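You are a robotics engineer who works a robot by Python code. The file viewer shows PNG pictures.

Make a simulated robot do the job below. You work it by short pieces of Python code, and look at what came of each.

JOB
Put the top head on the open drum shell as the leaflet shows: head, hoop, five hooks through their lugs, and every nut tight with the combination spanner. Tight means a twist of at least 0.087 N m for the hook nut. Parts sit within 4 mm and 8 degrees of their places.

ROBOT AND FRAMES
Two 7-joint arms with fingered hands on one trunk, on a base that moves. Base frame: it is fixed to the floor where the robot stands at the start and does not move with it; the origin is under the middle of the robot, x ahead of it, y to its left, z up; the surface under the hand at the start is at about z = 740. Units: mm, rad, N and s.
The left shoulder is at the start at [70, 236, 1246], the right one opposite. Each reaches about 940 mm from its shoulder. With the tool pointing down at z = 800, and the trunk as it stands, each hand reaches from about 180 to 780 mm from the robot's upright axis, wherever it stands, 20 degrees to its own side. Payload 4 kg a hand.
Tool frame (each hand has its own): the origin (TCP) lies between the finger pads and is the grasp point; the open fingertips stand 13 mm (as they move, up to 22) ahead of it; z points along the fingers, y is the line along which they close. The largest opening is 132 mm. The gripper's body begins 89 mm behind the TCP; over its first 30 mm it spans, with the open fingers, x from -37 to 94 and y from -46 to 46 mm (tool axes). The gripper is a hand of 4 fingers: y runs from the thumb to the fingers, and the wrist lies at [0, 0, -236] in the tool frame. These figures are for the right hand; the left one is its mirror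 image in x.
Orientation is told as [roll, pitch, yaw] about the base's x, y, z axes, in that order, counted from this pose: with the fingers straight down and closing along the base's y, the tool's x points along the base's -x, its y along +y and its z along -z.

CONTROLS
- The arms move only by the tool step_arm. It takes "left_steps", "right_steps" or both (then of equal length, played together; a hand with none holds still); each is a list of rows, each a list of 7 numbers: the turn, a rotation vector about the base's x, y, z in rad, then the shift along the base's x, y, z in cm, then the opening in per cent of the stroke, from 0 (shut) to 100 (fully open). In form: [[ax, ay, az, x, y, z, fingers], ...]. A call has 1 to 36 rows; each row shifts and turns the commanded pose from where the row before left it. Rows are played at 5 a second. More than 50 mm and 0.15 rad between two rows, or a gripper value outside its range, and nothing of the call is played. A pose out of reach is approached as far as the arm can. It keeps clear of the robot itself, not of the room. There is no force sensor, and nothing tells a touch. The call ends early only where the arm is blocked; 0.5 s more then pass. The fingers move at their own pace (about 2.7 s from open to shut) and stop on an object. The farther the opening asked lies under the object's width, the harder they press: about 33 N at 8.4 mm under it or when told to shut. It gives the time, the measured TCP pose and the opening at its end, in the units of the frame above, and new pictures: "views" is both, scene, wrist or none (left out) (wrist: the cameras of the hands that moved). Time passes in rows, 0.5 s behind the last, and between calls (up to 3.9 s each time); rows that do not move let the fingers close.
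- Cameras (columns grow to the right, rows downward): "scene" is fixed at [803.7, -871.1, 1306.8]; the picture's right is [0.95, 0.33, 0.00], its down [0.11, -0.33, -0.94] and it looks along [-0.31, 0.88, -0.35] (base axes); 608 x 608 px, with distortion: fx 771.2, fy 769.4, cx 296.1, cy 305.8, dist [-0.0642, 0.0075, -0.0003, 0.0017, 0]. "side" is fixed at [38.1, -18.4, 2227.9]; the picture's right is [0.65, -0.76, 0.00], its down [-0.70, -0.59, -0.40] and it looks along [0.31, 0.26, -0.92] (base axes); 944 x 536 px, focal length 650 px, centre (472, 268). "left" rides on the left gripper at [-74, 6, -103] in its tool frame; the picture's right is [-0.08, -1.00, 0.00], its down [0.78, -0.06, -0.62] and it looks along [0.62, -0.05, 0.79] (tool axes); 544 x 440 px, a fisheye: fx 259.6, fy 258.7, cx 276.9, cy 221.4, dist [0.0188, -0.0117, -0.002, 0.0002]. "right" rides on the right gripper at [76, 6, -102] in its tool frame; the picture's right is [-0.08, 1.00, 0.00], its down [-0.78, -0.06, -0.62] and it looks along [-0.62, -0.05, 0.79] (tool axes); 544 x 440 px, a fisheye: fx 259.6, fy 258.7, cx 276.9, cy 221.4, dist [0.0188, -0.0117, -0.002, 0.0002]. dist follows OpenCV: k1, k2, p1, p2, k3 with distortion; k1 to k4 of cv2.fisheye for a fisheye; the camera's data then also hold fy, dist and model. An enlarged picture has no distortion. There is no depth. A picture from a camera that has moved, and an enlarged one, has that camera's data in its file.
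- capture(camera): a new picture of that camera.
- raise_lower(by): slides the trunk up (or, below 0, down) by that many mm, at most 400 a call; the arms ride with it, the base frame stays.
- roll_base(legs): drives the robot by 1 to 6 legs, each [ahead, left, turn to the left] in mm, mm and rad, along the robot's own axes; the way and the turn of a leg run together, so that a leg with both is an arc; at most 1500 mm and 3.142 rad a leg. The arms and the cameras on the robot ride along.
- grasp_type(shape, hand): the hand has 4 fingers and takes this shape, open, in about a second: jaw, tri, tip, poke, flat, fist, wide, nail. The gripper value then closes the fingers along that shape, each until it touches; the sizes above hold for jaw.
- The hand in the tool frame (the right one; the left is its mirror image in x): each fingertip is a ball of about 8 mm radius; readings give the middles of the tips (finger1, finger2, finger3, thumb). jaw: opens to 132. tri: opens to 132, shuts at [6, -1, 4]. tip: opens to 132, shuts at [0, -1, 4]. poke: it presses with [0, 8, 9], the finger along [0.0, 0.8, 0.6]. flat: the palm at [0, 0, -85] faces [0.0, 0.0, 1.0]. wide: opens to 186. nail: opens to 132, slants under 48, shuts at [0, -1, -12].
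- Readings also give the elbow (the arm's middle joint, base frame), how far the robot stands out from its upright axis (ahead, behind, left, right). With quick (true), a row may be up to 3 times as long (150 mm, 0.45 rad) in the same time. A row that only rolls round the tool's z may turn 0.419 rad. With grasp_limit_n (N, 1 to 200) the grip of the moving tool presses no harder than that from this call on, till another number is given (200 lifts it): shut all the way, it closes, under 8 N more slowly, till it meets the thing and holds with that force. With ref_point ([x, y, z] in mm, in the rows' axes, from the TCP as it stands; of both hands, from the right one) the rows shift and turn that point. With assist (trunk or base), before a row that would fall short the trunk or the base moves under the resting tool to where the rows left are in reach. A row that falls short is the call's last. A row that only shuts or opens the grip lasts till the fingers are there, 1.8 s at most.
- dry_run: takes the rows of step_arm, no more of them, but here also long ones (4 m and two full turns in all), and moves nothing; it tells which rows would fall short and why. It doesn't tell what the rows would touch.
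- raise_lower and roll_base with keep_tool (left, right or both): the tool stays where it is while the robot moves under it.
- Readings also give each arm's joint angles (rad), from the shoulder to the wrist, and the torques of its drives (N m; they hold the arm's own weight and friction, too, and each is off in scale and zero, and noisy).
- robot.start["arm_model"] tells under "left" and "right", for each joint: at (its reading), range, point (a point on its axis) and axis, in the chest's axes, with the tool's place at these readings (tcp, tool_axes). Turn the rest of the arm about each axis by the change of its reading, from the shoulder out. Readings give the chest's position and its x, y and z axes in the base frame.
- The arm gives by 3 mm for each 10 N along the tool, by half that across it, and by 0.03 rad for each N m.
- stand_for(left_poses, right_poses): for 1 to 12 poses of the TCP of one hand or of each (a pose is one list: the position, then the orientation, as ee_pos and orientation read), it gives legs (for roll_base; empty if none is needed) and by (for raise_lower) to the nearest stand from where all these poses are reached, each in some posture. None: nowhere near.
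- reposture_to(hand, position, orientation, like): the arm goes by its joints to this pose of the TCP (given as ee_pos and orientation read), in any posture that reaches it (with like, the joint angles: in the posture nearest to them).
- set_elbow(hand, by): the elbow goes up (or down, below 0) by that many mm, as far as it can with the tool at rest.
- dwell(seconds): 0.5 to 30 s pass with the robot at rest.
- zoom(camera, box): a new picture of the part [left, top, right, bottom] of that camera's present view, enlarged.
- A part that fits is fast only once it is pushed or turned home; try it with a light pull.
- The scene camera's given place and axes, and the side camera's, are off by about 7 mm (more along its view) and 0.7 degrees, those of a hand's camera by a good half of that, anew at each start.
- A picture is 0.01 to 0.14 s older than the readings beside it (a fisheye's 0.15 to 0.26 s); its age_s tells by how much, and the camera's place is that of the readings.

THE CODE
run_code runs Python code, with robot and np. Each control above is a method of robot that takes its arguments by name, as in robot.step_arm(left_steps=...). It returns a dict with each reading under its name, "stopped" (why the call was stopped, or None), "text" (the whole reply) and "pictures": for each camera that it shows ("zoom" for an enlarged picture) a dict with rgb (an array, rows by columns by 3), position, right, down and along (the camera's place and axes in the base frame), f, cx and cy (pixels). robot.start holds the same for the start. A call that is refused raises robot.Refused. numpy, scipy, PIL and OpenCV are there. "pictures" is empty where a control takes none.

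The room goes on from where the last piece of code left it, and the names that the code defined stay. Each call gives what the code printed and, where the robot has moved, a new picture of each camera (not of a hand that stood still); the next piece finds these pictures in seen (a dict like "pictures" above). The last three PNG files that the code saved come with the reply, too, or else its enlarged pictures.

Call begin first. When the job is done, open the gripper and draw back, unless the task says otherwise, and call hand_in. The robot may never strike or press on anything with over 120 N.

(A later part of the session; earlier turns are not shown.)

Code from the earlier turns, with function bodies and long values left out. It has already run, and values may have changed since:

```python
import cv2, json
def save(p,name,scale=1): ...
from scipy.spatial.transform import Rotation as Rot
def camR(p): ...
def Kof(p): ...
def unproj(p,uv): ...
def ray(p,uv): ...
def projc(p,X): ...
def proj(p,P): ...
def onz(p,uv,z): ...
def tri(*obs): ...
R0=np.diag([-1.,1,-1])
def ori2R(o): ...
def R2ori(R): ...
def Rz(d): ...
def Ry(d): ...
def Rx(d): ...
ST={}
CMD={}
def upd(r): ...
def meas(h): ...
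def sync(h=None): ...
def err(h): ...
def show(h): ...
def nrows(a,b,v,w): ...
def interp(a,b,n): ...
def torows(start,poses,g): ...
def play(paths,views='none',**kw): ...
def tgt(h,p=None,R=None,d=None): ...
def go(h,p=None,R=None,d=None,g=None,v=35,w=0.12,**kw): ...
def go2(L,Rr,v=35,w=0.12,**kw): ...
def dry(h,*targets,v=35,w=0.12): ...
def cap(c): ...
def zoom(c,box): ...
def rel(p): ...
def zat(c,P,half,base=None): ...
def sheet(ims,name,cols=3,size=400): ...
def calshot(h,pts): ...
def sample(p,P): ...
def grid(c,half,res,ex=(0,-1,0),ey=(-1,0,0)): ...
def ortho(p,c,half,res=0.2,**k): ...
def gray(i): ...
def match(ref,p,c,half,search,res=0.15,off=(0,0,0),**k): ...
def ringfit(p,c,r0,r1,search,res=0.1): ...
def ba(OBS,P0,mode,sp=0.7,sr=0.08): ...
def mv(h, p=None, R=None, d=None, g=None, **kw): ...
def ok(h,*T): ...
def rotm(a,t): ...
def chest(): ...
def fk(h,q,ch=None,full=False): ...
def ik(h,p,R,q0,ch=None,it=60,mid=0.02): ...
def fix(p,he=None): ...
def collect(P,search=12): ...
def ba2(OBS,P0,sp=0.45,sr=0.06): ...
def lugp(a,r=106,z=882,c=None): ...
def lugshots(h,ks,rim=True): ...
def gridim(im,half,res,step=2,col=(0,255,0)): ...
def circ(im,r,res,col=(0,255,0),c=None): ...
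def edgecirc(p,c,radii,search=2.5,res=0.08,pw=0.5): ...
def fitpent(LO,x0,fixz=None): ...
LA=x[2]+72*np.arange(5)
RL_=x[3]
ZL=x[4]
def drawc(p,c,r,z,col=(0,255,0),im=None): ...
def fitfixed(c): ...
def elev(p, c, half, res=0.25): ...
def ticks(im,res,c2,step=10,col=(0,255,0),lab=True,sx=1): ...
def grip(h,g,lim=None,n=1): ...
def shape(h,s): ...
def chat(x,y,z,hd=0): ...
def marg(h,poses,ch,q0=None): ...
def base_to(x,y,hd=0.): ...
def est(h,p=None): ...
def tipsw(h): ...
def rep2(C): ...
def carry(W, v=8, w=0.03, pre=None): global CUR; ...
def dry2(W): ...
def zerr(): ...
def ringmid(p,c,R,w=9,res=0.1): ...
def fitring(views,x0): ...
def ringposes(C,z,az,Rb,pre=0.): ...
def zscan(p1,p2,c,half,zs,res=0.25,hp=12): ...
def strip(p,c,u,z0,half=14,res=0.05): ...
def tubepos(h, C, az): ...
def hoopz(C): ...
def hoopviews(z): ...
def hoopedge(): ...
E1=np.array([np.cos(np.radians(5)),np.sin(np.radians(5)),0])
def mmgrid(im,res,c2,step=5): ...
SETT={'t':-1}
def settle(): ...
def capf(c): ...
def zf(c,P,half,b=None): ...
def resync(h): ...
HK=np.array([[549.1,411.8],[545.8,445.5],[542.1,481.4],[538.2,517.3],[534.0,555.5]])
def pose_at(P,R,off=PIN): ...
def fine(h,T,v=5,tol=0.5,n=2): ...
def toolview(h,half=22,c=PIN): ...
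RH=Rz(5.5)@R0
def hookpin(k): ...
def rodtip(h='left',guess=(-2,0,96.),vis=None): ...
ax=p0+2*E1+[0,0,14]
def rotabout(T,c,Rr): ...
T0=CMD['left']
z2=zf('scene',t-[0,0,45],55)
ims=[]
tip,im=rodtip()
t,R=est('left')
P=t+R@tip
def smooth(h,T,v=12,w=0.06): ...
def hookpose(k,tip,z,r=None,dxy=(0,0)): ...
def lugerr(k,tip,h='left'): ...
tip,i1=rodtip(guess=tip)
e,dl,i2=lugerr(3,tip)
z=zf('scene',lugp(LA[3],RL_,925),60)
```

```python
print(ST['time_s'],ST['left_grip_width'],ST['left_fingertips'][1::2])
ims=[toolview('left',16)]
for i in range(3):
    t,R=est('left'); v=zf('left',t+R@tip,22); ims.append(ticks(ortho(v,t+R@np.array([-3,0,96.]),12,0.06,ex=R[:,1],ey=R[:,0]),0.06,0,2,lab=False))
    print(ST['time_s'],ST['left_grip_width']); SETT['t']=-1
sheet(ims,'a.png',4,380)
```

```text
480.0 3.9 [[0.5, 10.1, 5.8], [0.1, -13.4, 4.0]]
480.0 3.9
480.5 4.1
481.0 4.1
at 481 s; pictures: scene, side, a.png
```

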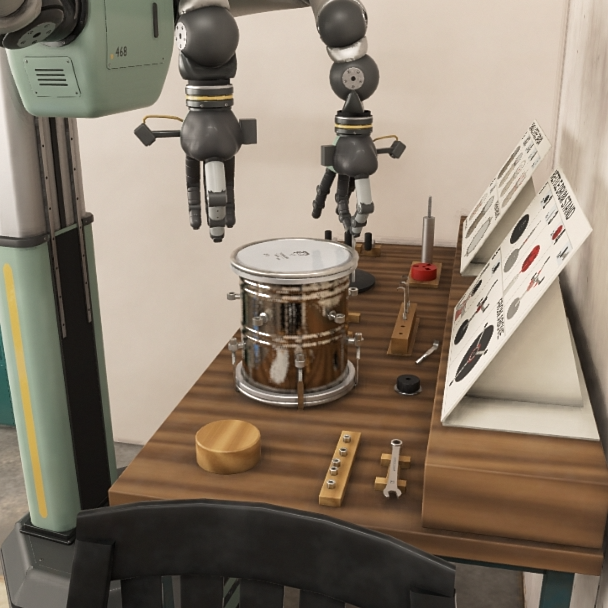

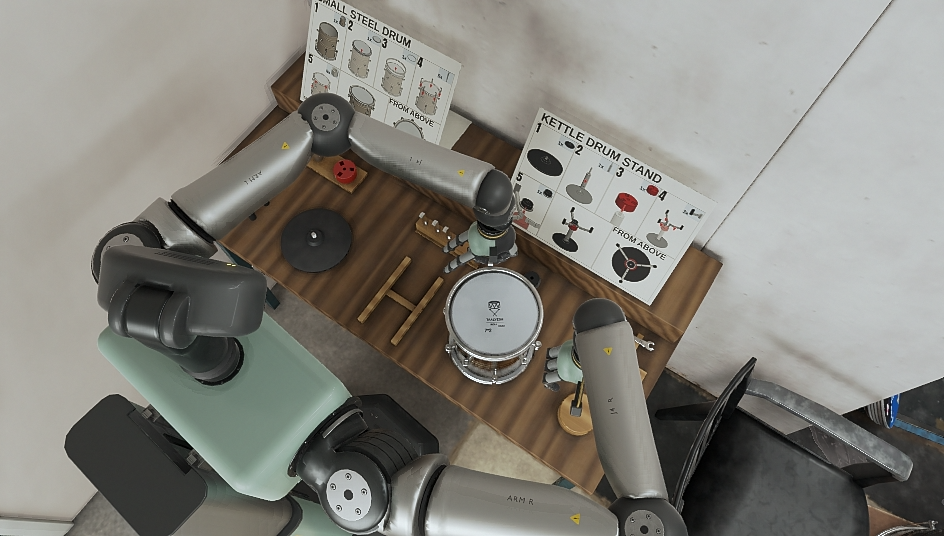

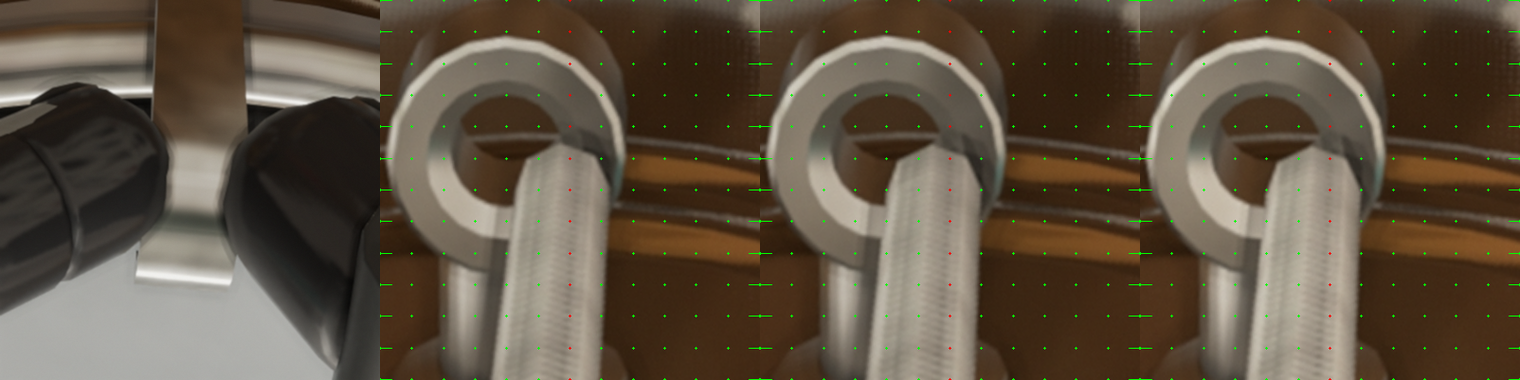

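```python
def tipview(k,tip,h='left'):
    settle(); t,R=est(h); L=lugp(LA[k],RL_,ZL); v=zf(h,L+[0,0,5],22)
    q,s=edgecirc(v,L,[5.25,7.95],search=2.0); ql=R.T@(q-t)
    c=t+R@np.array([ql[0],ql[1],tip[2]])   # point over the lug's centre at the tip's height
    im=ticks(ortho(v,c,12,0.06,ex=-R[:,1],ey=R[:,0]),0.06,0,2,lab=False); im=circ(im,[2.7],0.06,(255,0,0))
    print('lug in tool',ql,'lug-model',q-L,'w',ST[h+'_grip_width'])
    return im,q
tip=np.array([-1.3,-0.2,96.5]); dl=np.array([-0.5,0.1])
smooth('left',hookpose(3,tip,893,dxy=dl),v=3)
im,q=tipview(3,tip); z=zf('scene',lugp(LA[3],RL_,895),22); sheet([im,z],'a.png',2,450)
```

```text
lug in tool [ -1.197   0.344 101.826] lug-model [-0.88  0.64  0.  ] w 4.1
at 483 s; pictures: scene, left, side, a.png
```

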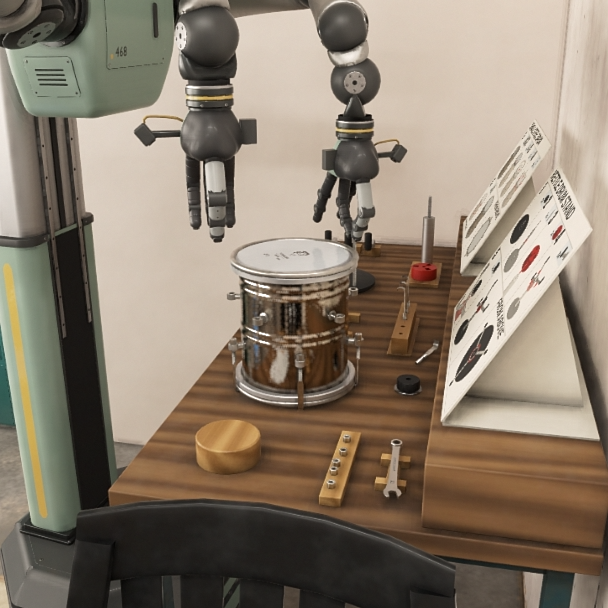

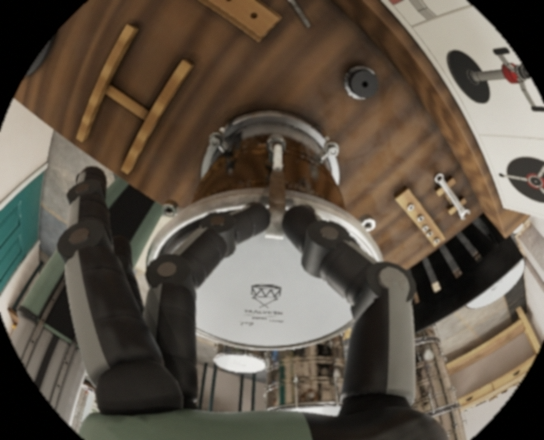

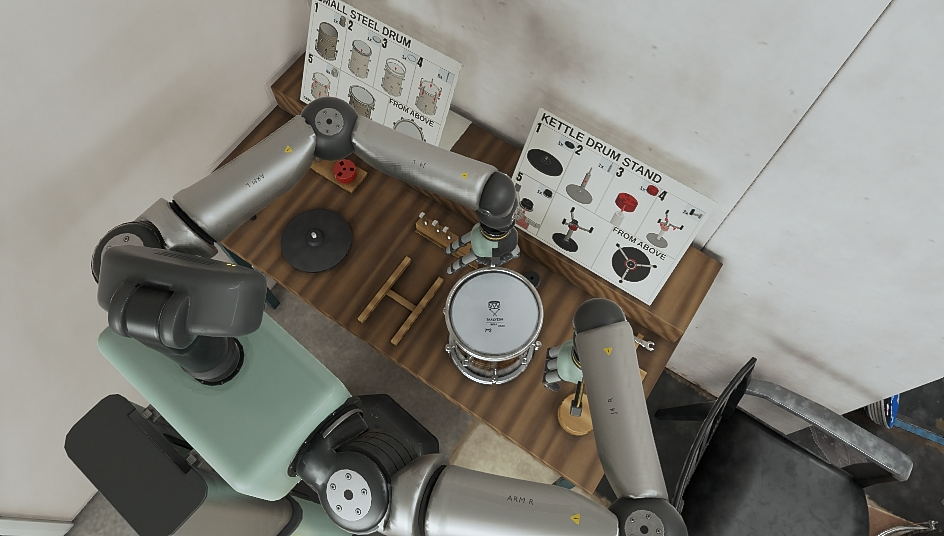

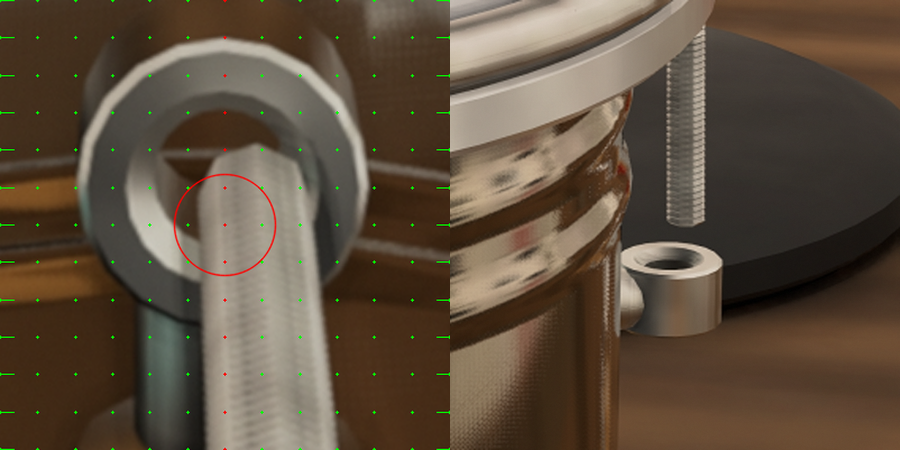

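```python
R=CMD['left'][1]
go('left',d=R@np.array([1.3,1.3,0]),v=1); im1,q=tipview(3,tip)
go('left',d=[0,0,979.8-est('left')[0][2]],v=1.5); settle(); print(est('left')[0],err('left'))
im2,q=tipview(3,tip); z=zf('scene',lugp(LA[3],RL_,895),22); sheet([im1,im2,z,toolview('left',22)],'a.png',4,380)
```

```text
lug in tool [ -2.799  -1.73  101.429] lug-model [-0.8  -0.32  0.  ] w 4.1
[491.14  304.755 981.003] (array([-0.247, -1.482,  1.453]), array([ 0.158, -0.089,  0.278]))
lug in tool [-2.916 -1.192 91.879] lug-model [-1.04 -0.32  0.  ] w 4.1
at 487 s; pictures: scene, left, side, a.png
```

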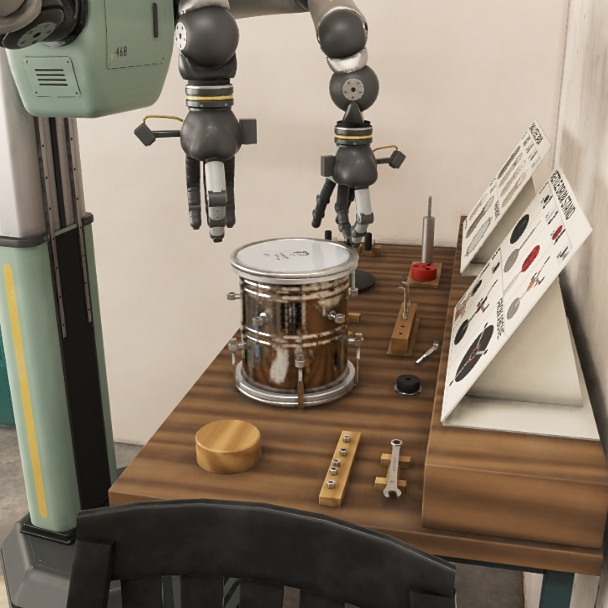

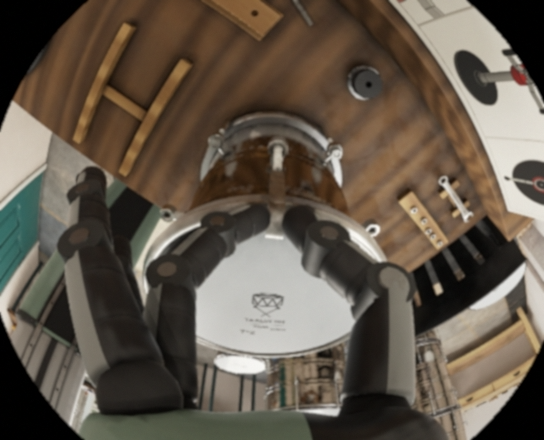

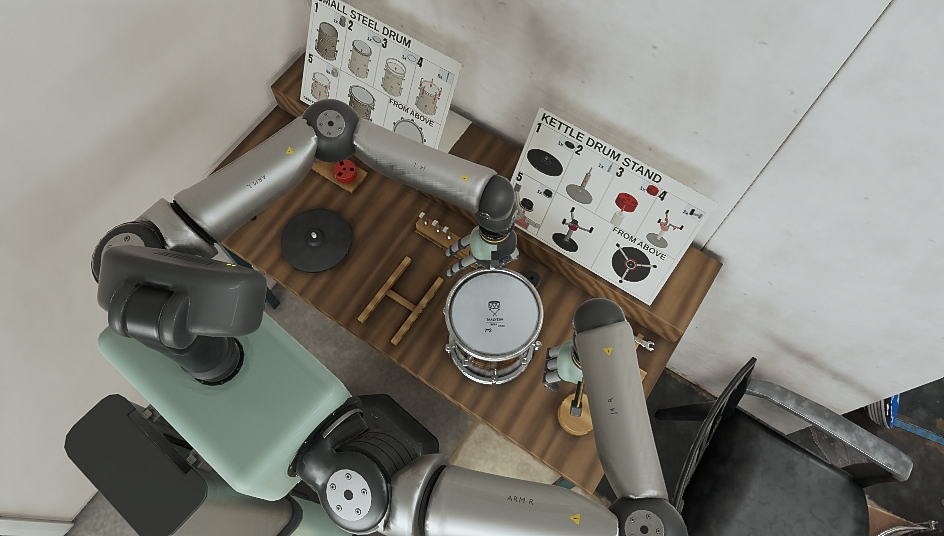

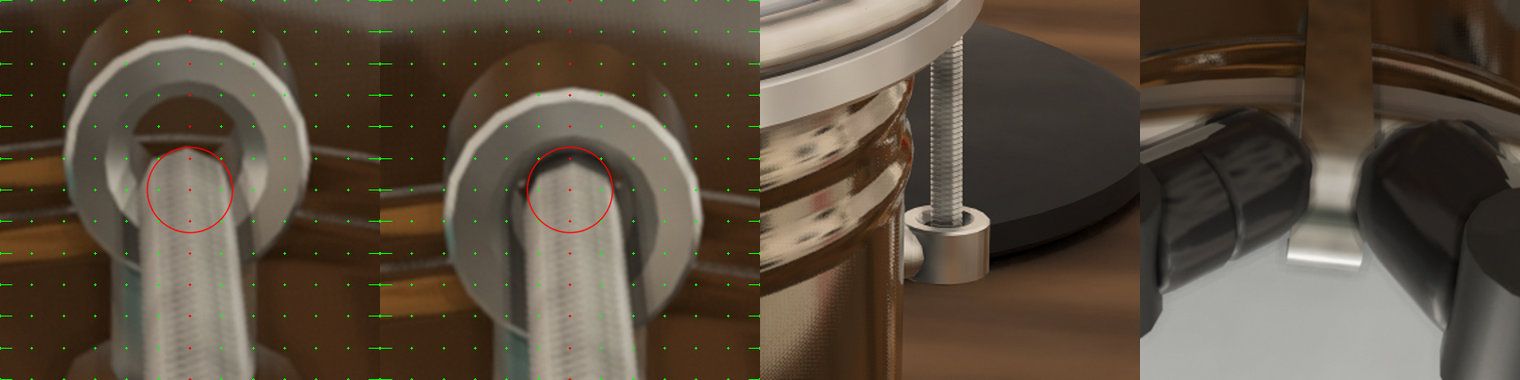

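```python
go('left',d=[0,0,-1.5],v=1); print(err('left'))
grip('left',11,n=3); i0=toolview('left',22)
grip('left',18,n=2); go('left',d=[0,0,25],v=8)
i1=zf('left',lugp(LA[3],RL_,930),60); z=zf('scene',lugp(LA[3],RL_,920),60); z2=zf('side',lugp(LA[3],RL_,960),40); sheet([i0,i1,z],'a.png',3,500)
```

```text
(array([-0.747,  0.018,  0.753]), array([ 0.158, -0.089,  0.278]))
at 492 s; pictures: scene, left, side, a.png
```

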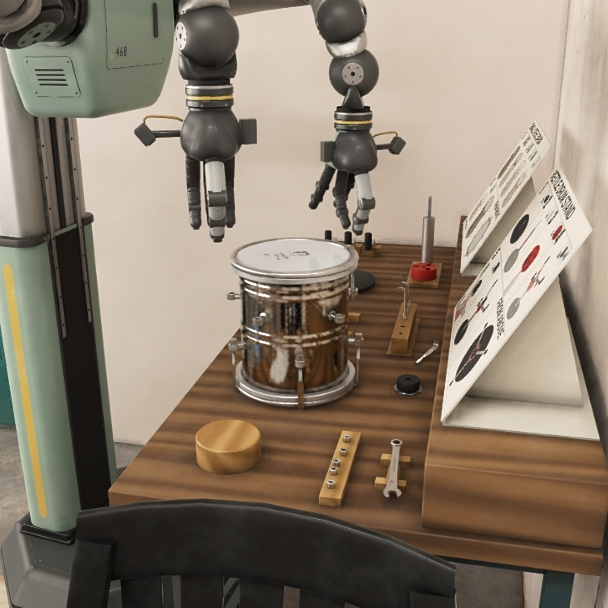

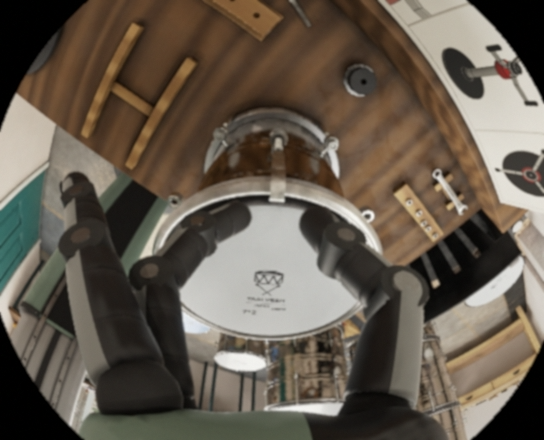

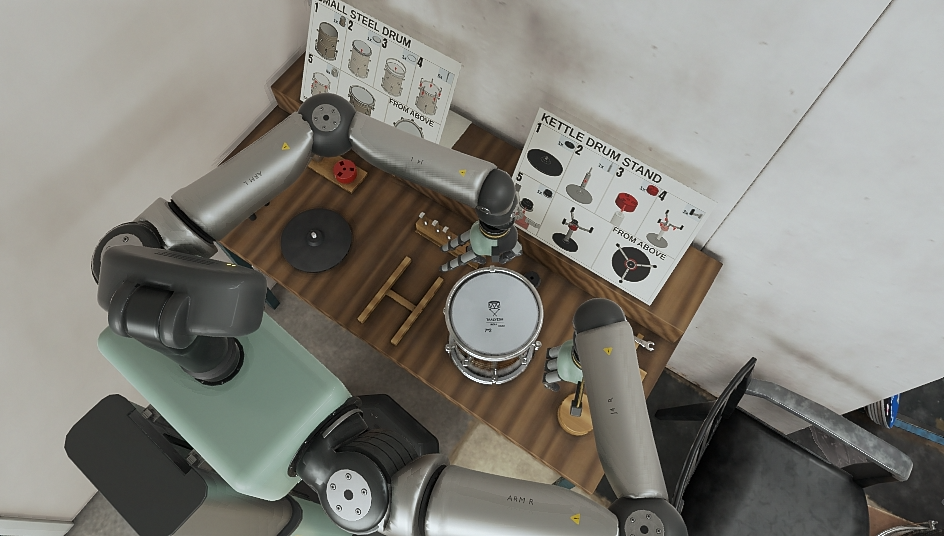

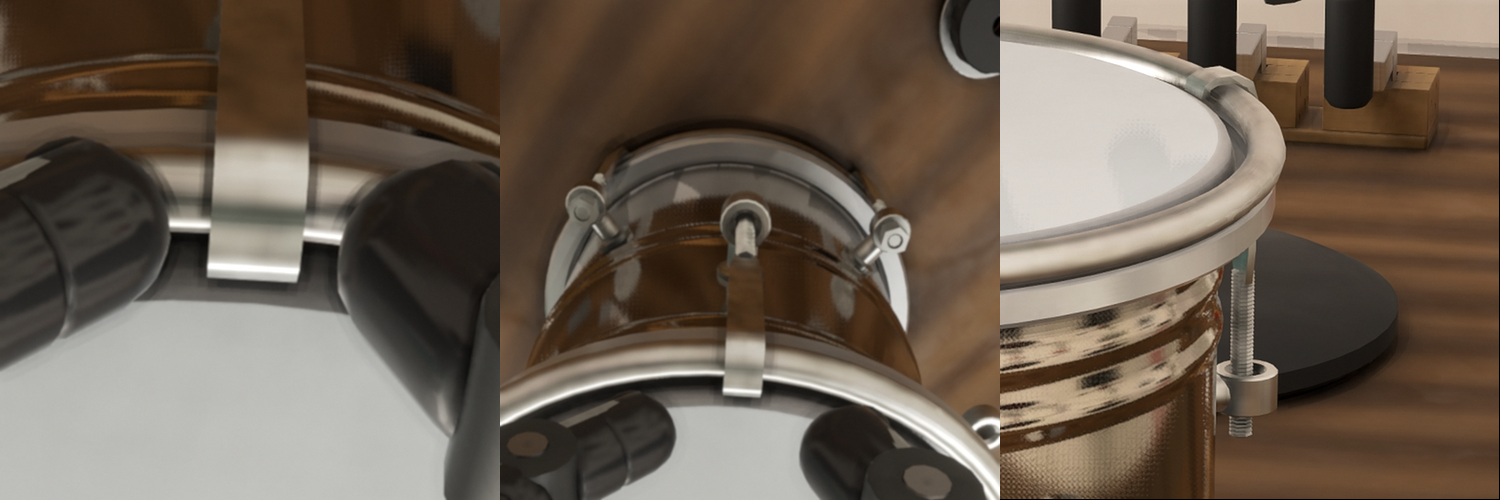

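```python
def hookpin(k): return np.array([*HK[k],834.8])+3.6*E1
def to_hook(k):
    P=hookpin(k)
    mv('left',[CMD['left'][0][0],CMD['left'][0][1],1030]); mv('left',[P[0],P[1],1000],RH); grip('left',13,n=1)
    mv('left',*pose_at(P+[0,0,50],RH)); resync('left')
    fine('left',pose_at(P+[0,0,15],RH),v=10)
    # centre on the claw as the hand camera sees it
    v=zf('left',P,20); im=ortho(v,[*HK[k],838],(12,3),0.05,ex=RH[:,1],ey=RH[:,0]); s=im[...,2].astype(float).mean(0); m=s>(s.max()+s.min())/2; idx=np.where(m)[0]
    dy=((idx[0]+idx[-1])/2-240)*0.05; print('claw dy',dy,'width',(idx[-1]-idx[0])*0.05)
    if abs(dy)<4: P=P+dy*RH[:,1]
    print(fine('left',pose_at(P,RH),v=4))
to_hook(2)
ims=[toolview('left',16)]
grip('left',3.3,lim=5,n=4); print(ST['left_grip_width'],ST['left_fingertips'][1::2]); ims.append(toolview('left',16))
go('left',d=[0,0,12],v=3); p0=CMD['left'][0].copy(); print(ST['left_grip_width'],ST['left_fingertips'][1::2]); ims.append(toolview('left',16))
for i in range(3):
    play({'left':[(p0+[0,0,14],RH),(p0,RH),(p0+[0,0,14],RH),(p0,RH)]}); print(ST['left_grip_width'],ST['left_fingertips'][1::2])
ims.append(toolview('left',16))
sheet(ims,'a.png',4,380)
```

```text
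claw dy 4.425 width 9.05
[-0.46   0.11   0.038]
6.3 [[0.3, 8.7, 5.0], [0.3, -12.9, 2.7]]
6.4 [[0.3, 8.7, 5.0], [0.3, -12.9, 2.7]]
6.4 [[0.3, 8.7, 5.0], [0.3, -12.9, 2.7]]
6.6 [[0.3, 8.7, 5.0], [0.3, -12.9, 2.7]]
4.4 [[0.1, 9.8, 5.1], [0.3, -12.9, 2.7]]
at 512 s; pictures: scene, left, side, a.png
```

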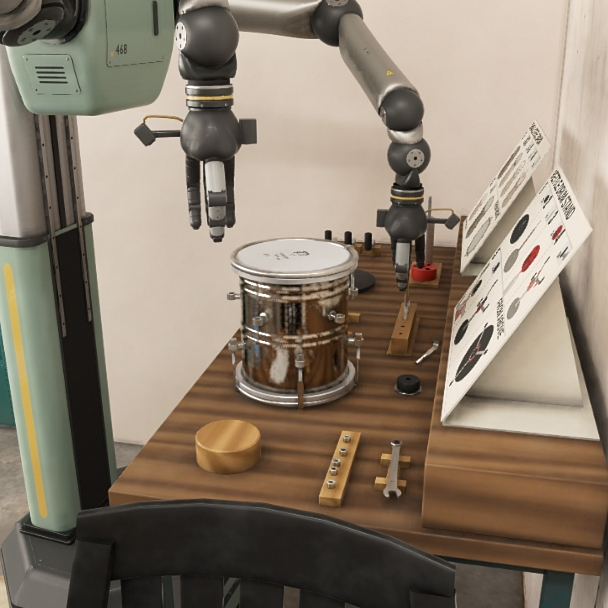

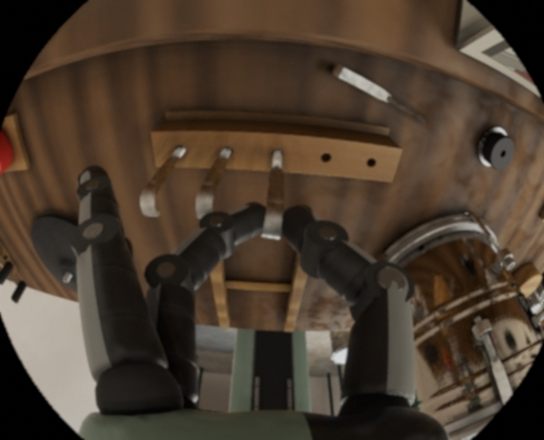

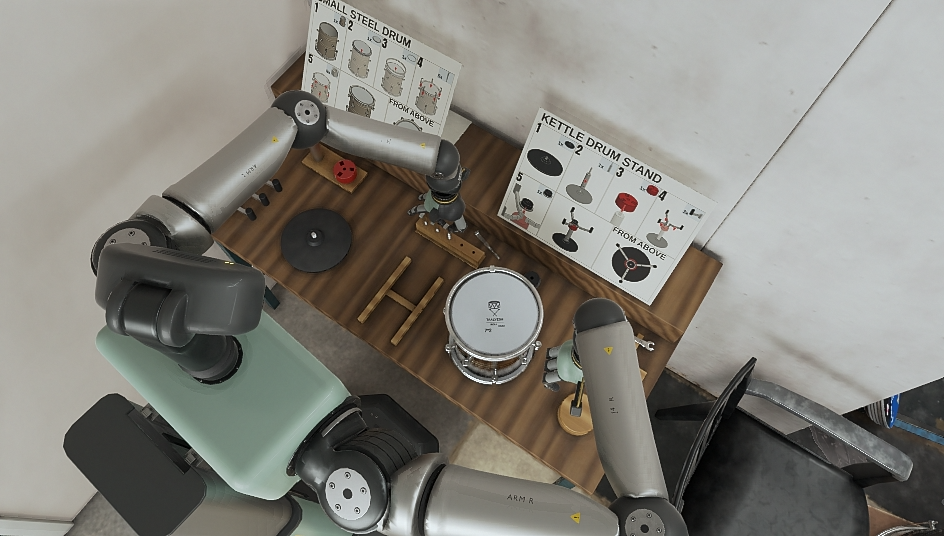

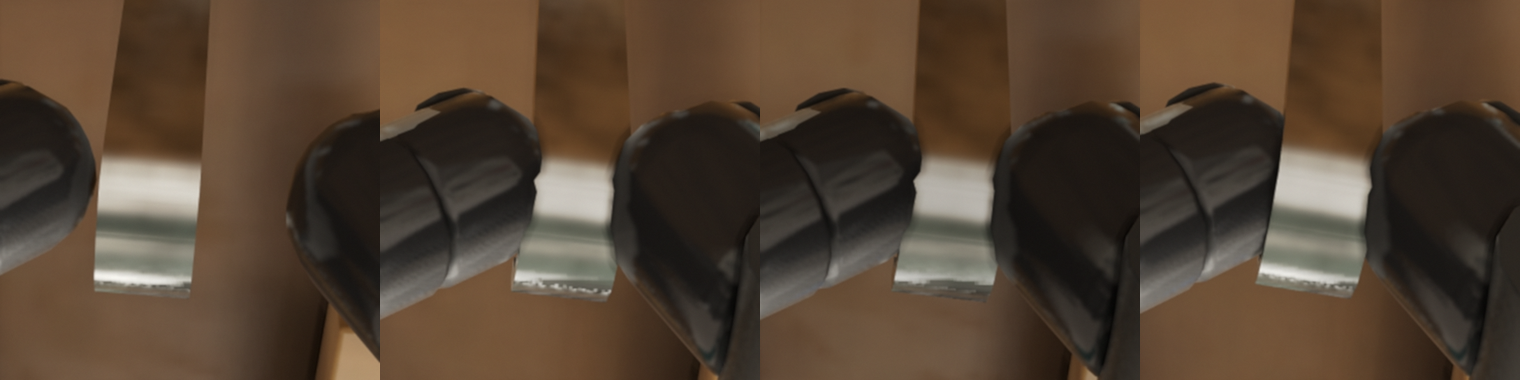

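```python
go('left',d=[0,0,-11.5],v=3); grip('left',13,n=2)
def hookpin(k): return np.array([*HK[k],831.8])+0.6*E1
RHn=RH@Rx(-3)   # level the two tips
print(RHn@np.array([0,10,5.2]),RHn@np.array([0,-12.9,3.2]))
P=hookpin(2); print(fine('left',pose_at(P,RHn),v=2))
ims=[toolview('left',16)]
grip('left',0,lim=3,n=4); print(ST['left_grip_width'],ST['left_fingertips'][1::2]); ims.append(toolview('left',16))
go('left',d=[0,0,12],v=3); p0=CMD['left'][0].copy(); print(ST['left_grip_width'],ST['left_fingertips'][1::2]); ims.append(toolview('left',16))
for j in range(3):
    for i in range(3):
        play({'left':[(p0+[0,0,14],RHn),(p0,RHn),(p0+[0,0,14],RHn),(p0,RHn)]}); print(ST['left_grip_width'],ST['left_fingertips'][1::2])
    ims.append(toolview('left',16))
sheet(ims,'a.png',3,380)
```

```text
[-0.983 10.211 -4.67 ] [  1.219 -12.656  -3.871]
[-0.797  0.147 -0.047]
0.0 [[-0.3, 7.2, 5.2], [-0.4, -6.8, 4.1]]
0.0 [[-0.3, 7.2, 5.2], [-0.4, -6.8, 4.1]]
0.0 [[-0.3, 7.2, 5.2], [0.2, -7.6, 3.2]]
0.0 [[-0.3, 7.2, 5.2], [0.2, -7.6, 3.2]]
0.0 [[-0.3, 7.2, 5.2], [0.2, -7.6, 3.2]]
0.0 [[-0.3, 7.2, 5.2], [0.2, -7.6, 3.2]]
0.0 [[-0.3, 7.2, 5.2], [0.2, -7.6, 3.2]]
0.0 [[-0.3, 7.2, 5.2], [0.2, -7.6, 3.2]]
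0.0 [[-0.3, 7.2, 5.2], [0.2, -7.6, 3.2]]
0.0 [[-0.3, 7.2, 5.2], [0.2, -7.6, 3.2]]
0.0 [[-0.3, 7.2, 5.2], [0.2, -7.6, 3.2]]
at 534 s; pictures: scene, left, side, a.png
```

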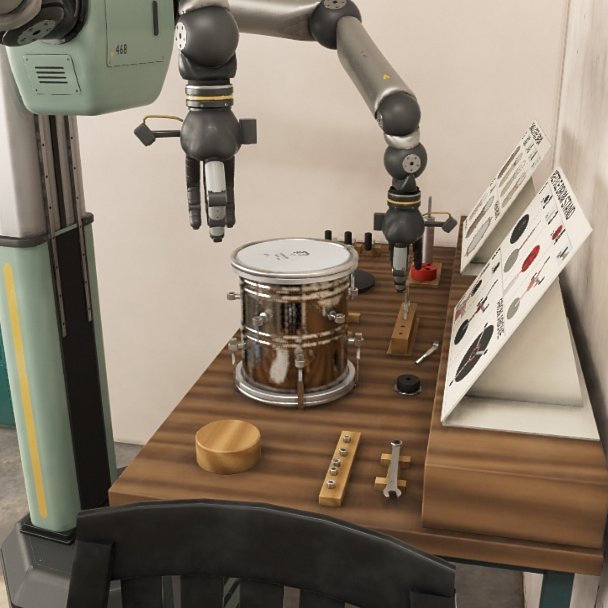

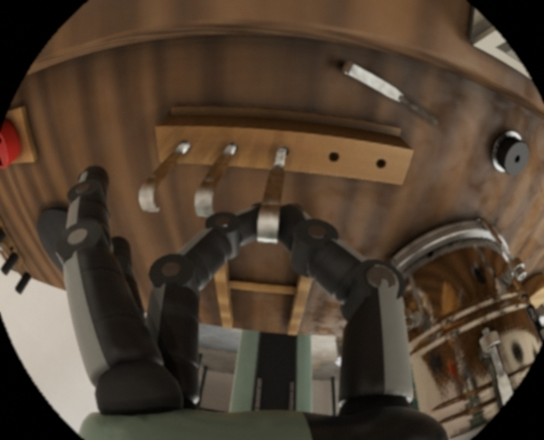

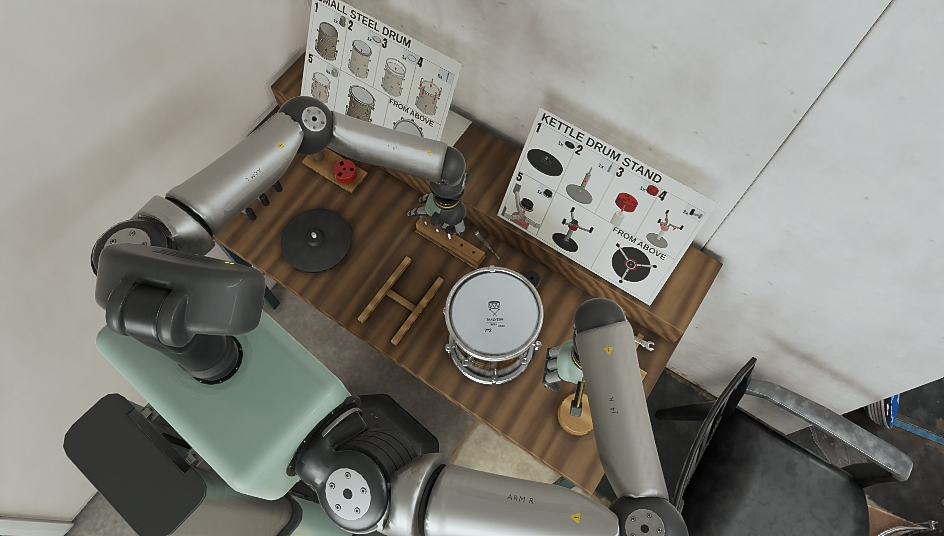

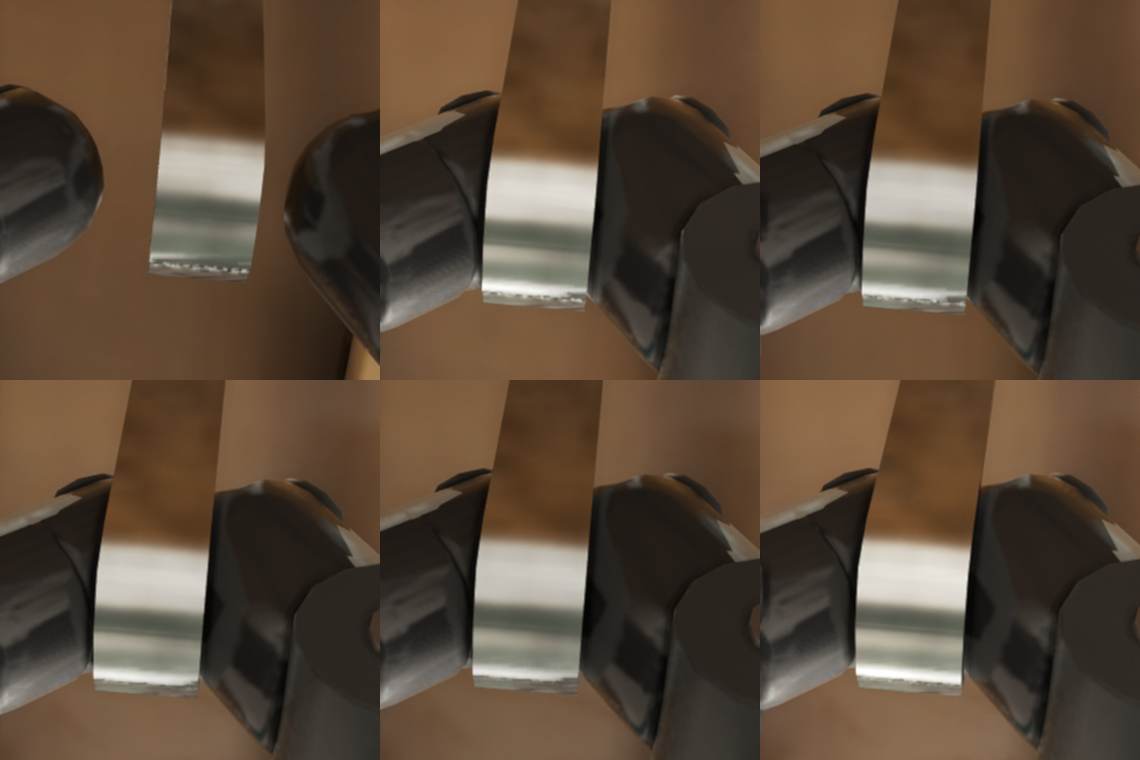

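```python
go('left',d=[0,0,14],v=3); go('left',d=[0,0,11],v=2)
i0=toolview('left',40,[0,0,40]); t,R=est('left'); print(t)
P=np.array([t[0],t[1],t[2]-45]); z=zf('scene',P,58)
save(np.hstack([cv2.resize(i0['rgb'],(917,917)),ticks(elev(z,P,(25,55),0.12),0.12,P[2])]),'a.png',0.8)
```

```text
[541.976 480.373 872.784]
at 537 s; pictures: scene, left, side, a.png
```

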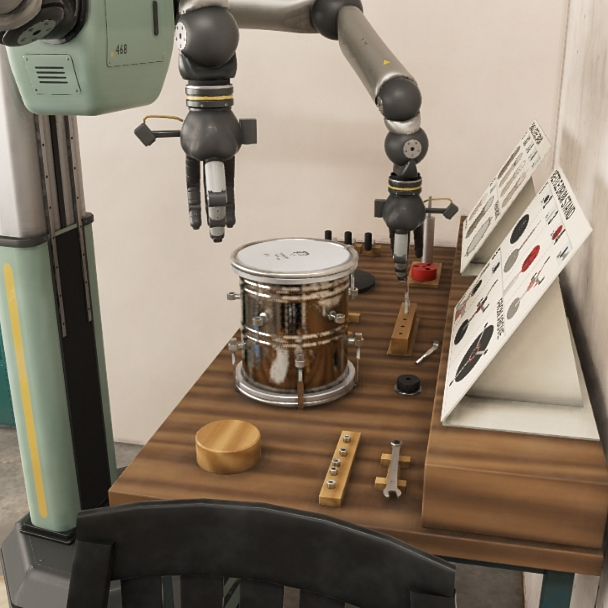

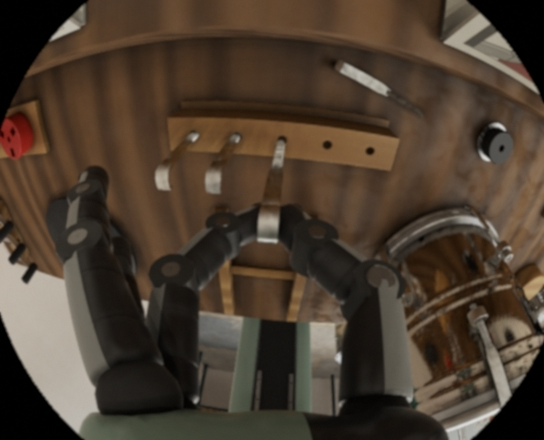

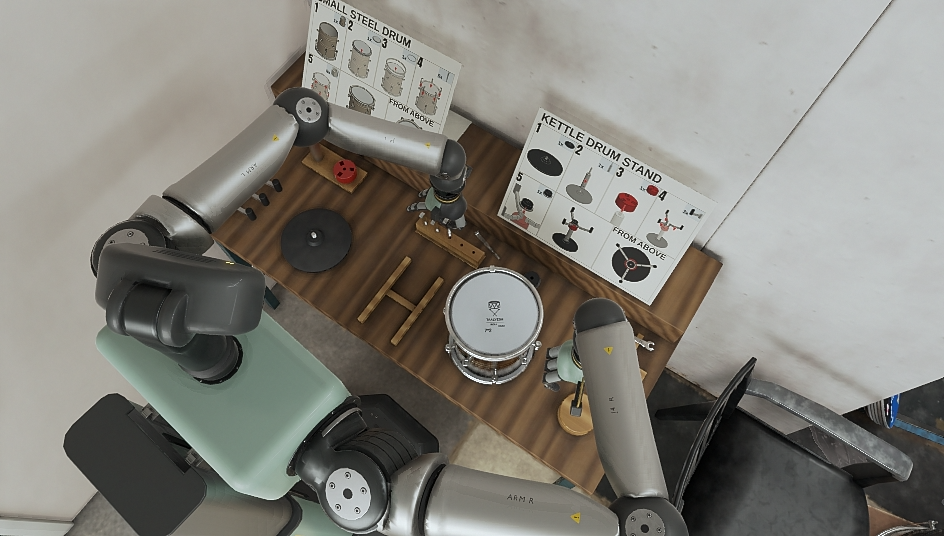

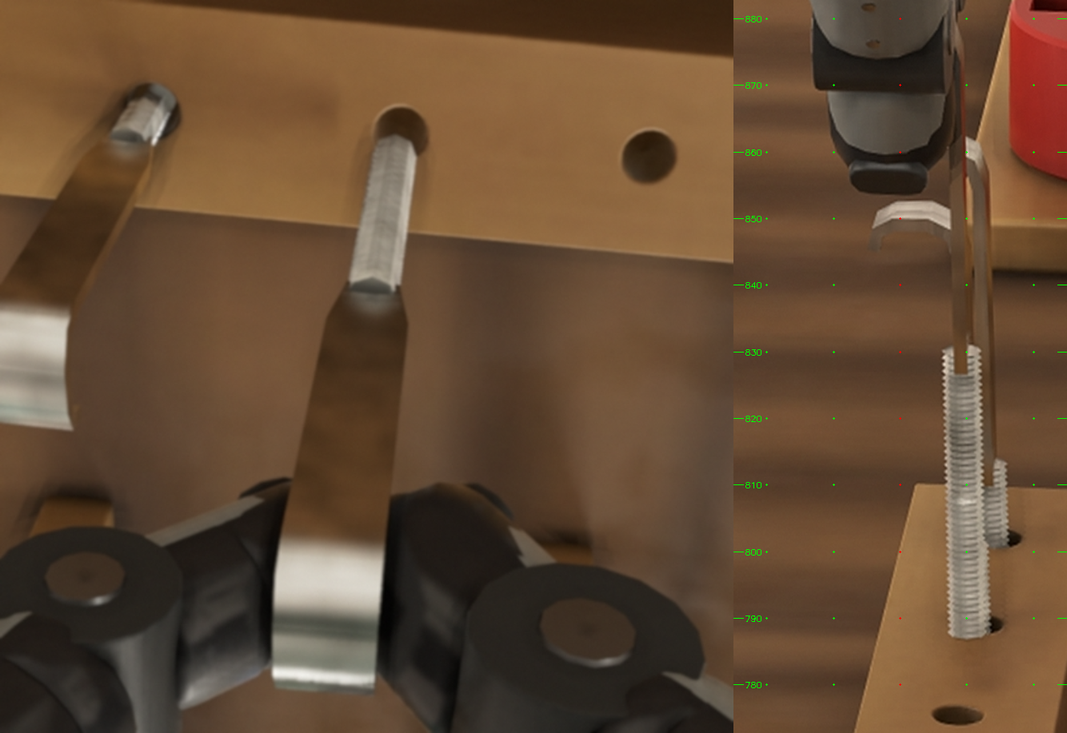

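```python
tip,im0=rodtip(guess=(-10,-4,85.3)); print(tip)
def hookpose(k,tip,z,r=None,dxy=(0,0)):
    R=Rz(LA[k]-5.5)@RHn; P=lugp(LA[k],RL_ if r is None else r,z)+[dxy[0],dxy[1],0]
    return pose_at(P,R,tip)
smooth('left',tgt('left',d=[0,0,120])); print(ST['left_grip_width'])
T=hookpose(4,tip,910,150); smooth('left',T); print(ST['left_grip_width'])
tip,im1=rodtip(guess=tip); print(tip)
sheet([im0,im1,toolview('left',40,[0,0,40])],'a.png',3,450)
```

```text
[-9.3   -3.181 85.3  ]
0.0
0.0
[-11.55   -3.181  85.3  ]
at 551 s; pictures: scene, left, side, a.png
```

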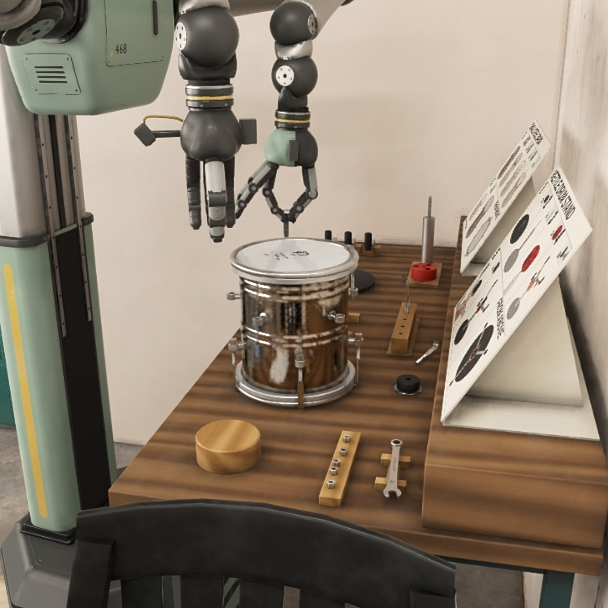

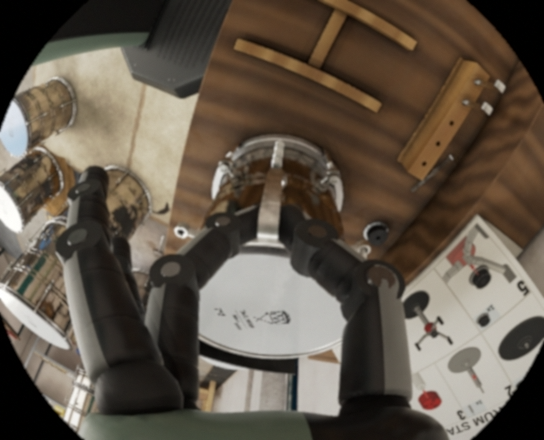

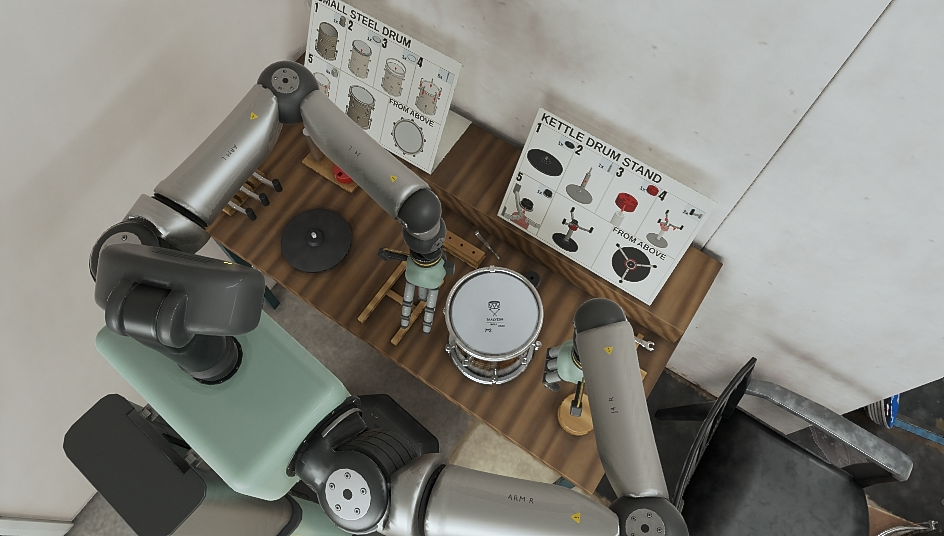

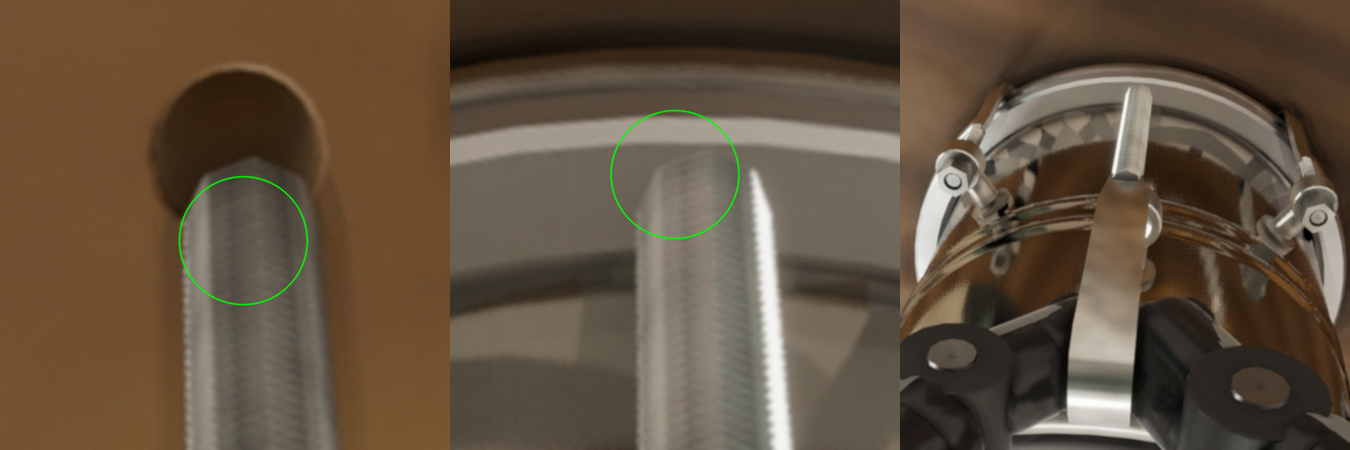

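```python
tip=np.array([-9.8,-1.8,85.3])
def tipview(k,tip,h='left'):
    settle(); t,R=est(h); L=lugp(LA[k],RL_,ZL); v=zf(h,L+[0,0,5],22)
    q,s=edgecirc(v,L,[5.25,7.95],search=2.0)
    c=np.array([q[0],q[1],(t+R@tip)[2]]); u=Rz(LA[k])@np.array([1.,0,0]); w=Rz(LA[k])@np.array([0,1.,0])
    im=ticks(ortho(v,c,12,0.06,ex=-w,ey=-u),0.06,0,2,lab=False); im=circ(im,[2.7],0.06,(255,0,0))
    print('tip z',c[2],'lug-model',q-L,'w',ST[h+'_grip_width'],'tcp',t)
    return im,q
def nudge(k,right,down,dz=0,h='left'):
    # shift the hand so that the tip moves right/down in the tip view
    u=Rz(LA[k])@np.array([1.,0,0]); w=Rz(LA[k])@np.array([0,1.,0]); go(h,d=-w*right-u*down+[0,0,dz],v=1.5)
resync('left'); smooth('left',hookpose(4,tip,903,112),v=8); resync('left'); smooth('left',hookpose(4,tip,897.5),v=3)
im,q=tipview(4,tip); z=zf('scene',lugp(LA[4],100,975),30); sheet([im,z,toolview('left',22)],'a.png',3,450)
```

```text
tip z 898.8517956749088 lug-model [-0.16  0.48  0.  ] w 0.0 tcp [378.978 324.886 984.183]
at 555 s; pictures: scene, left, side, a.png
```

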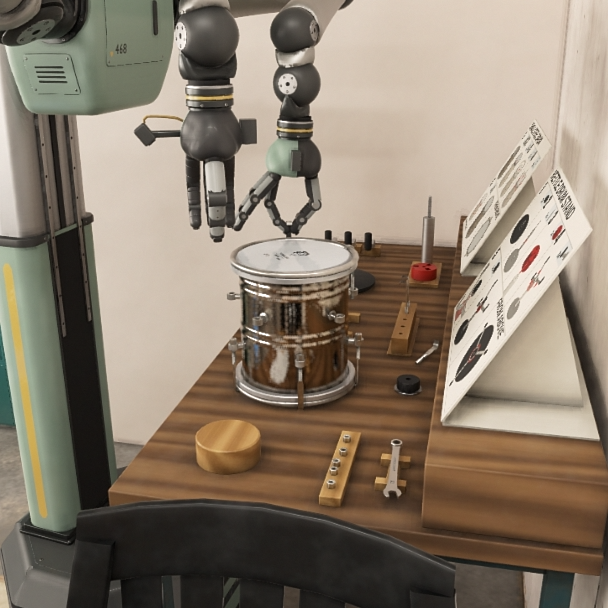

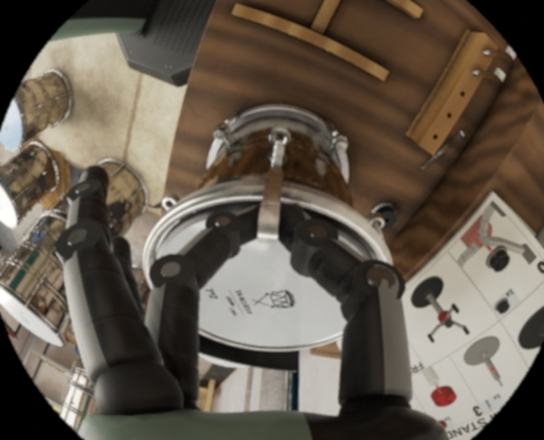

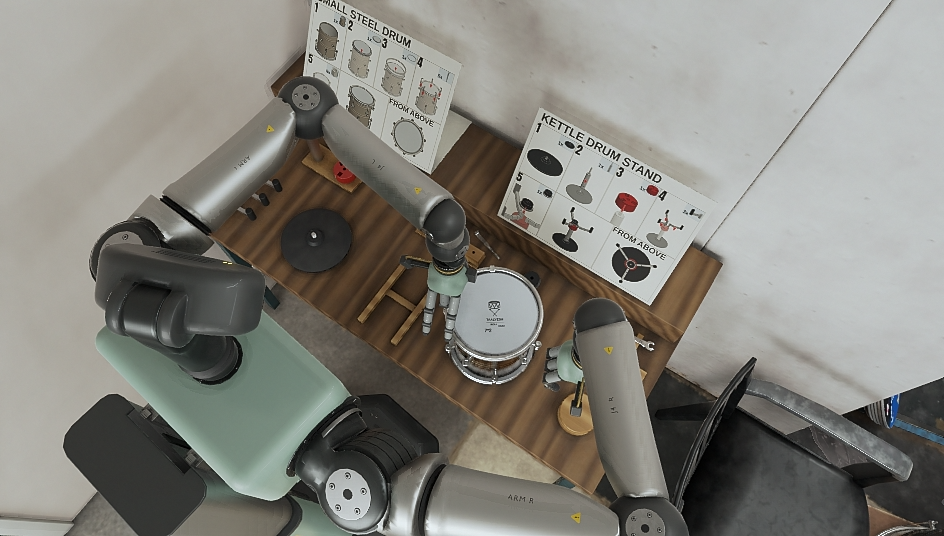

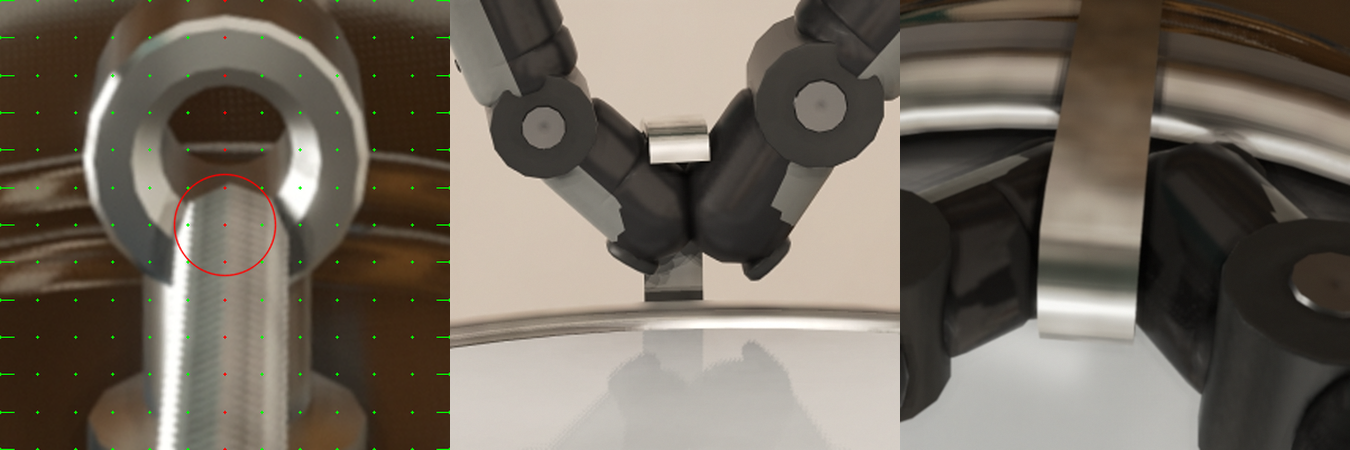

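```python
nudge(4,0.2,-0.5,-2.3); settle()
grip('left',2.7,n=3); print(ST['left_fingertips'][1::2])
im,q=tipview(4,tip); z=zf('scene',lugp(LA[4],100,975),30); sheet([im,z,toolview('left',22)],'a.png',3,450)
```

```text
[[-0.2, 9.5, 5.0], [-0.3, -10.9, 4.0]]
tip z 896.7042731569435 lug-model [-0.48  0.24  0.  ] w 4.1 tcp [379.52  324.44  981.997]
at 558 s; pictures: scene, left, side, a.png
```

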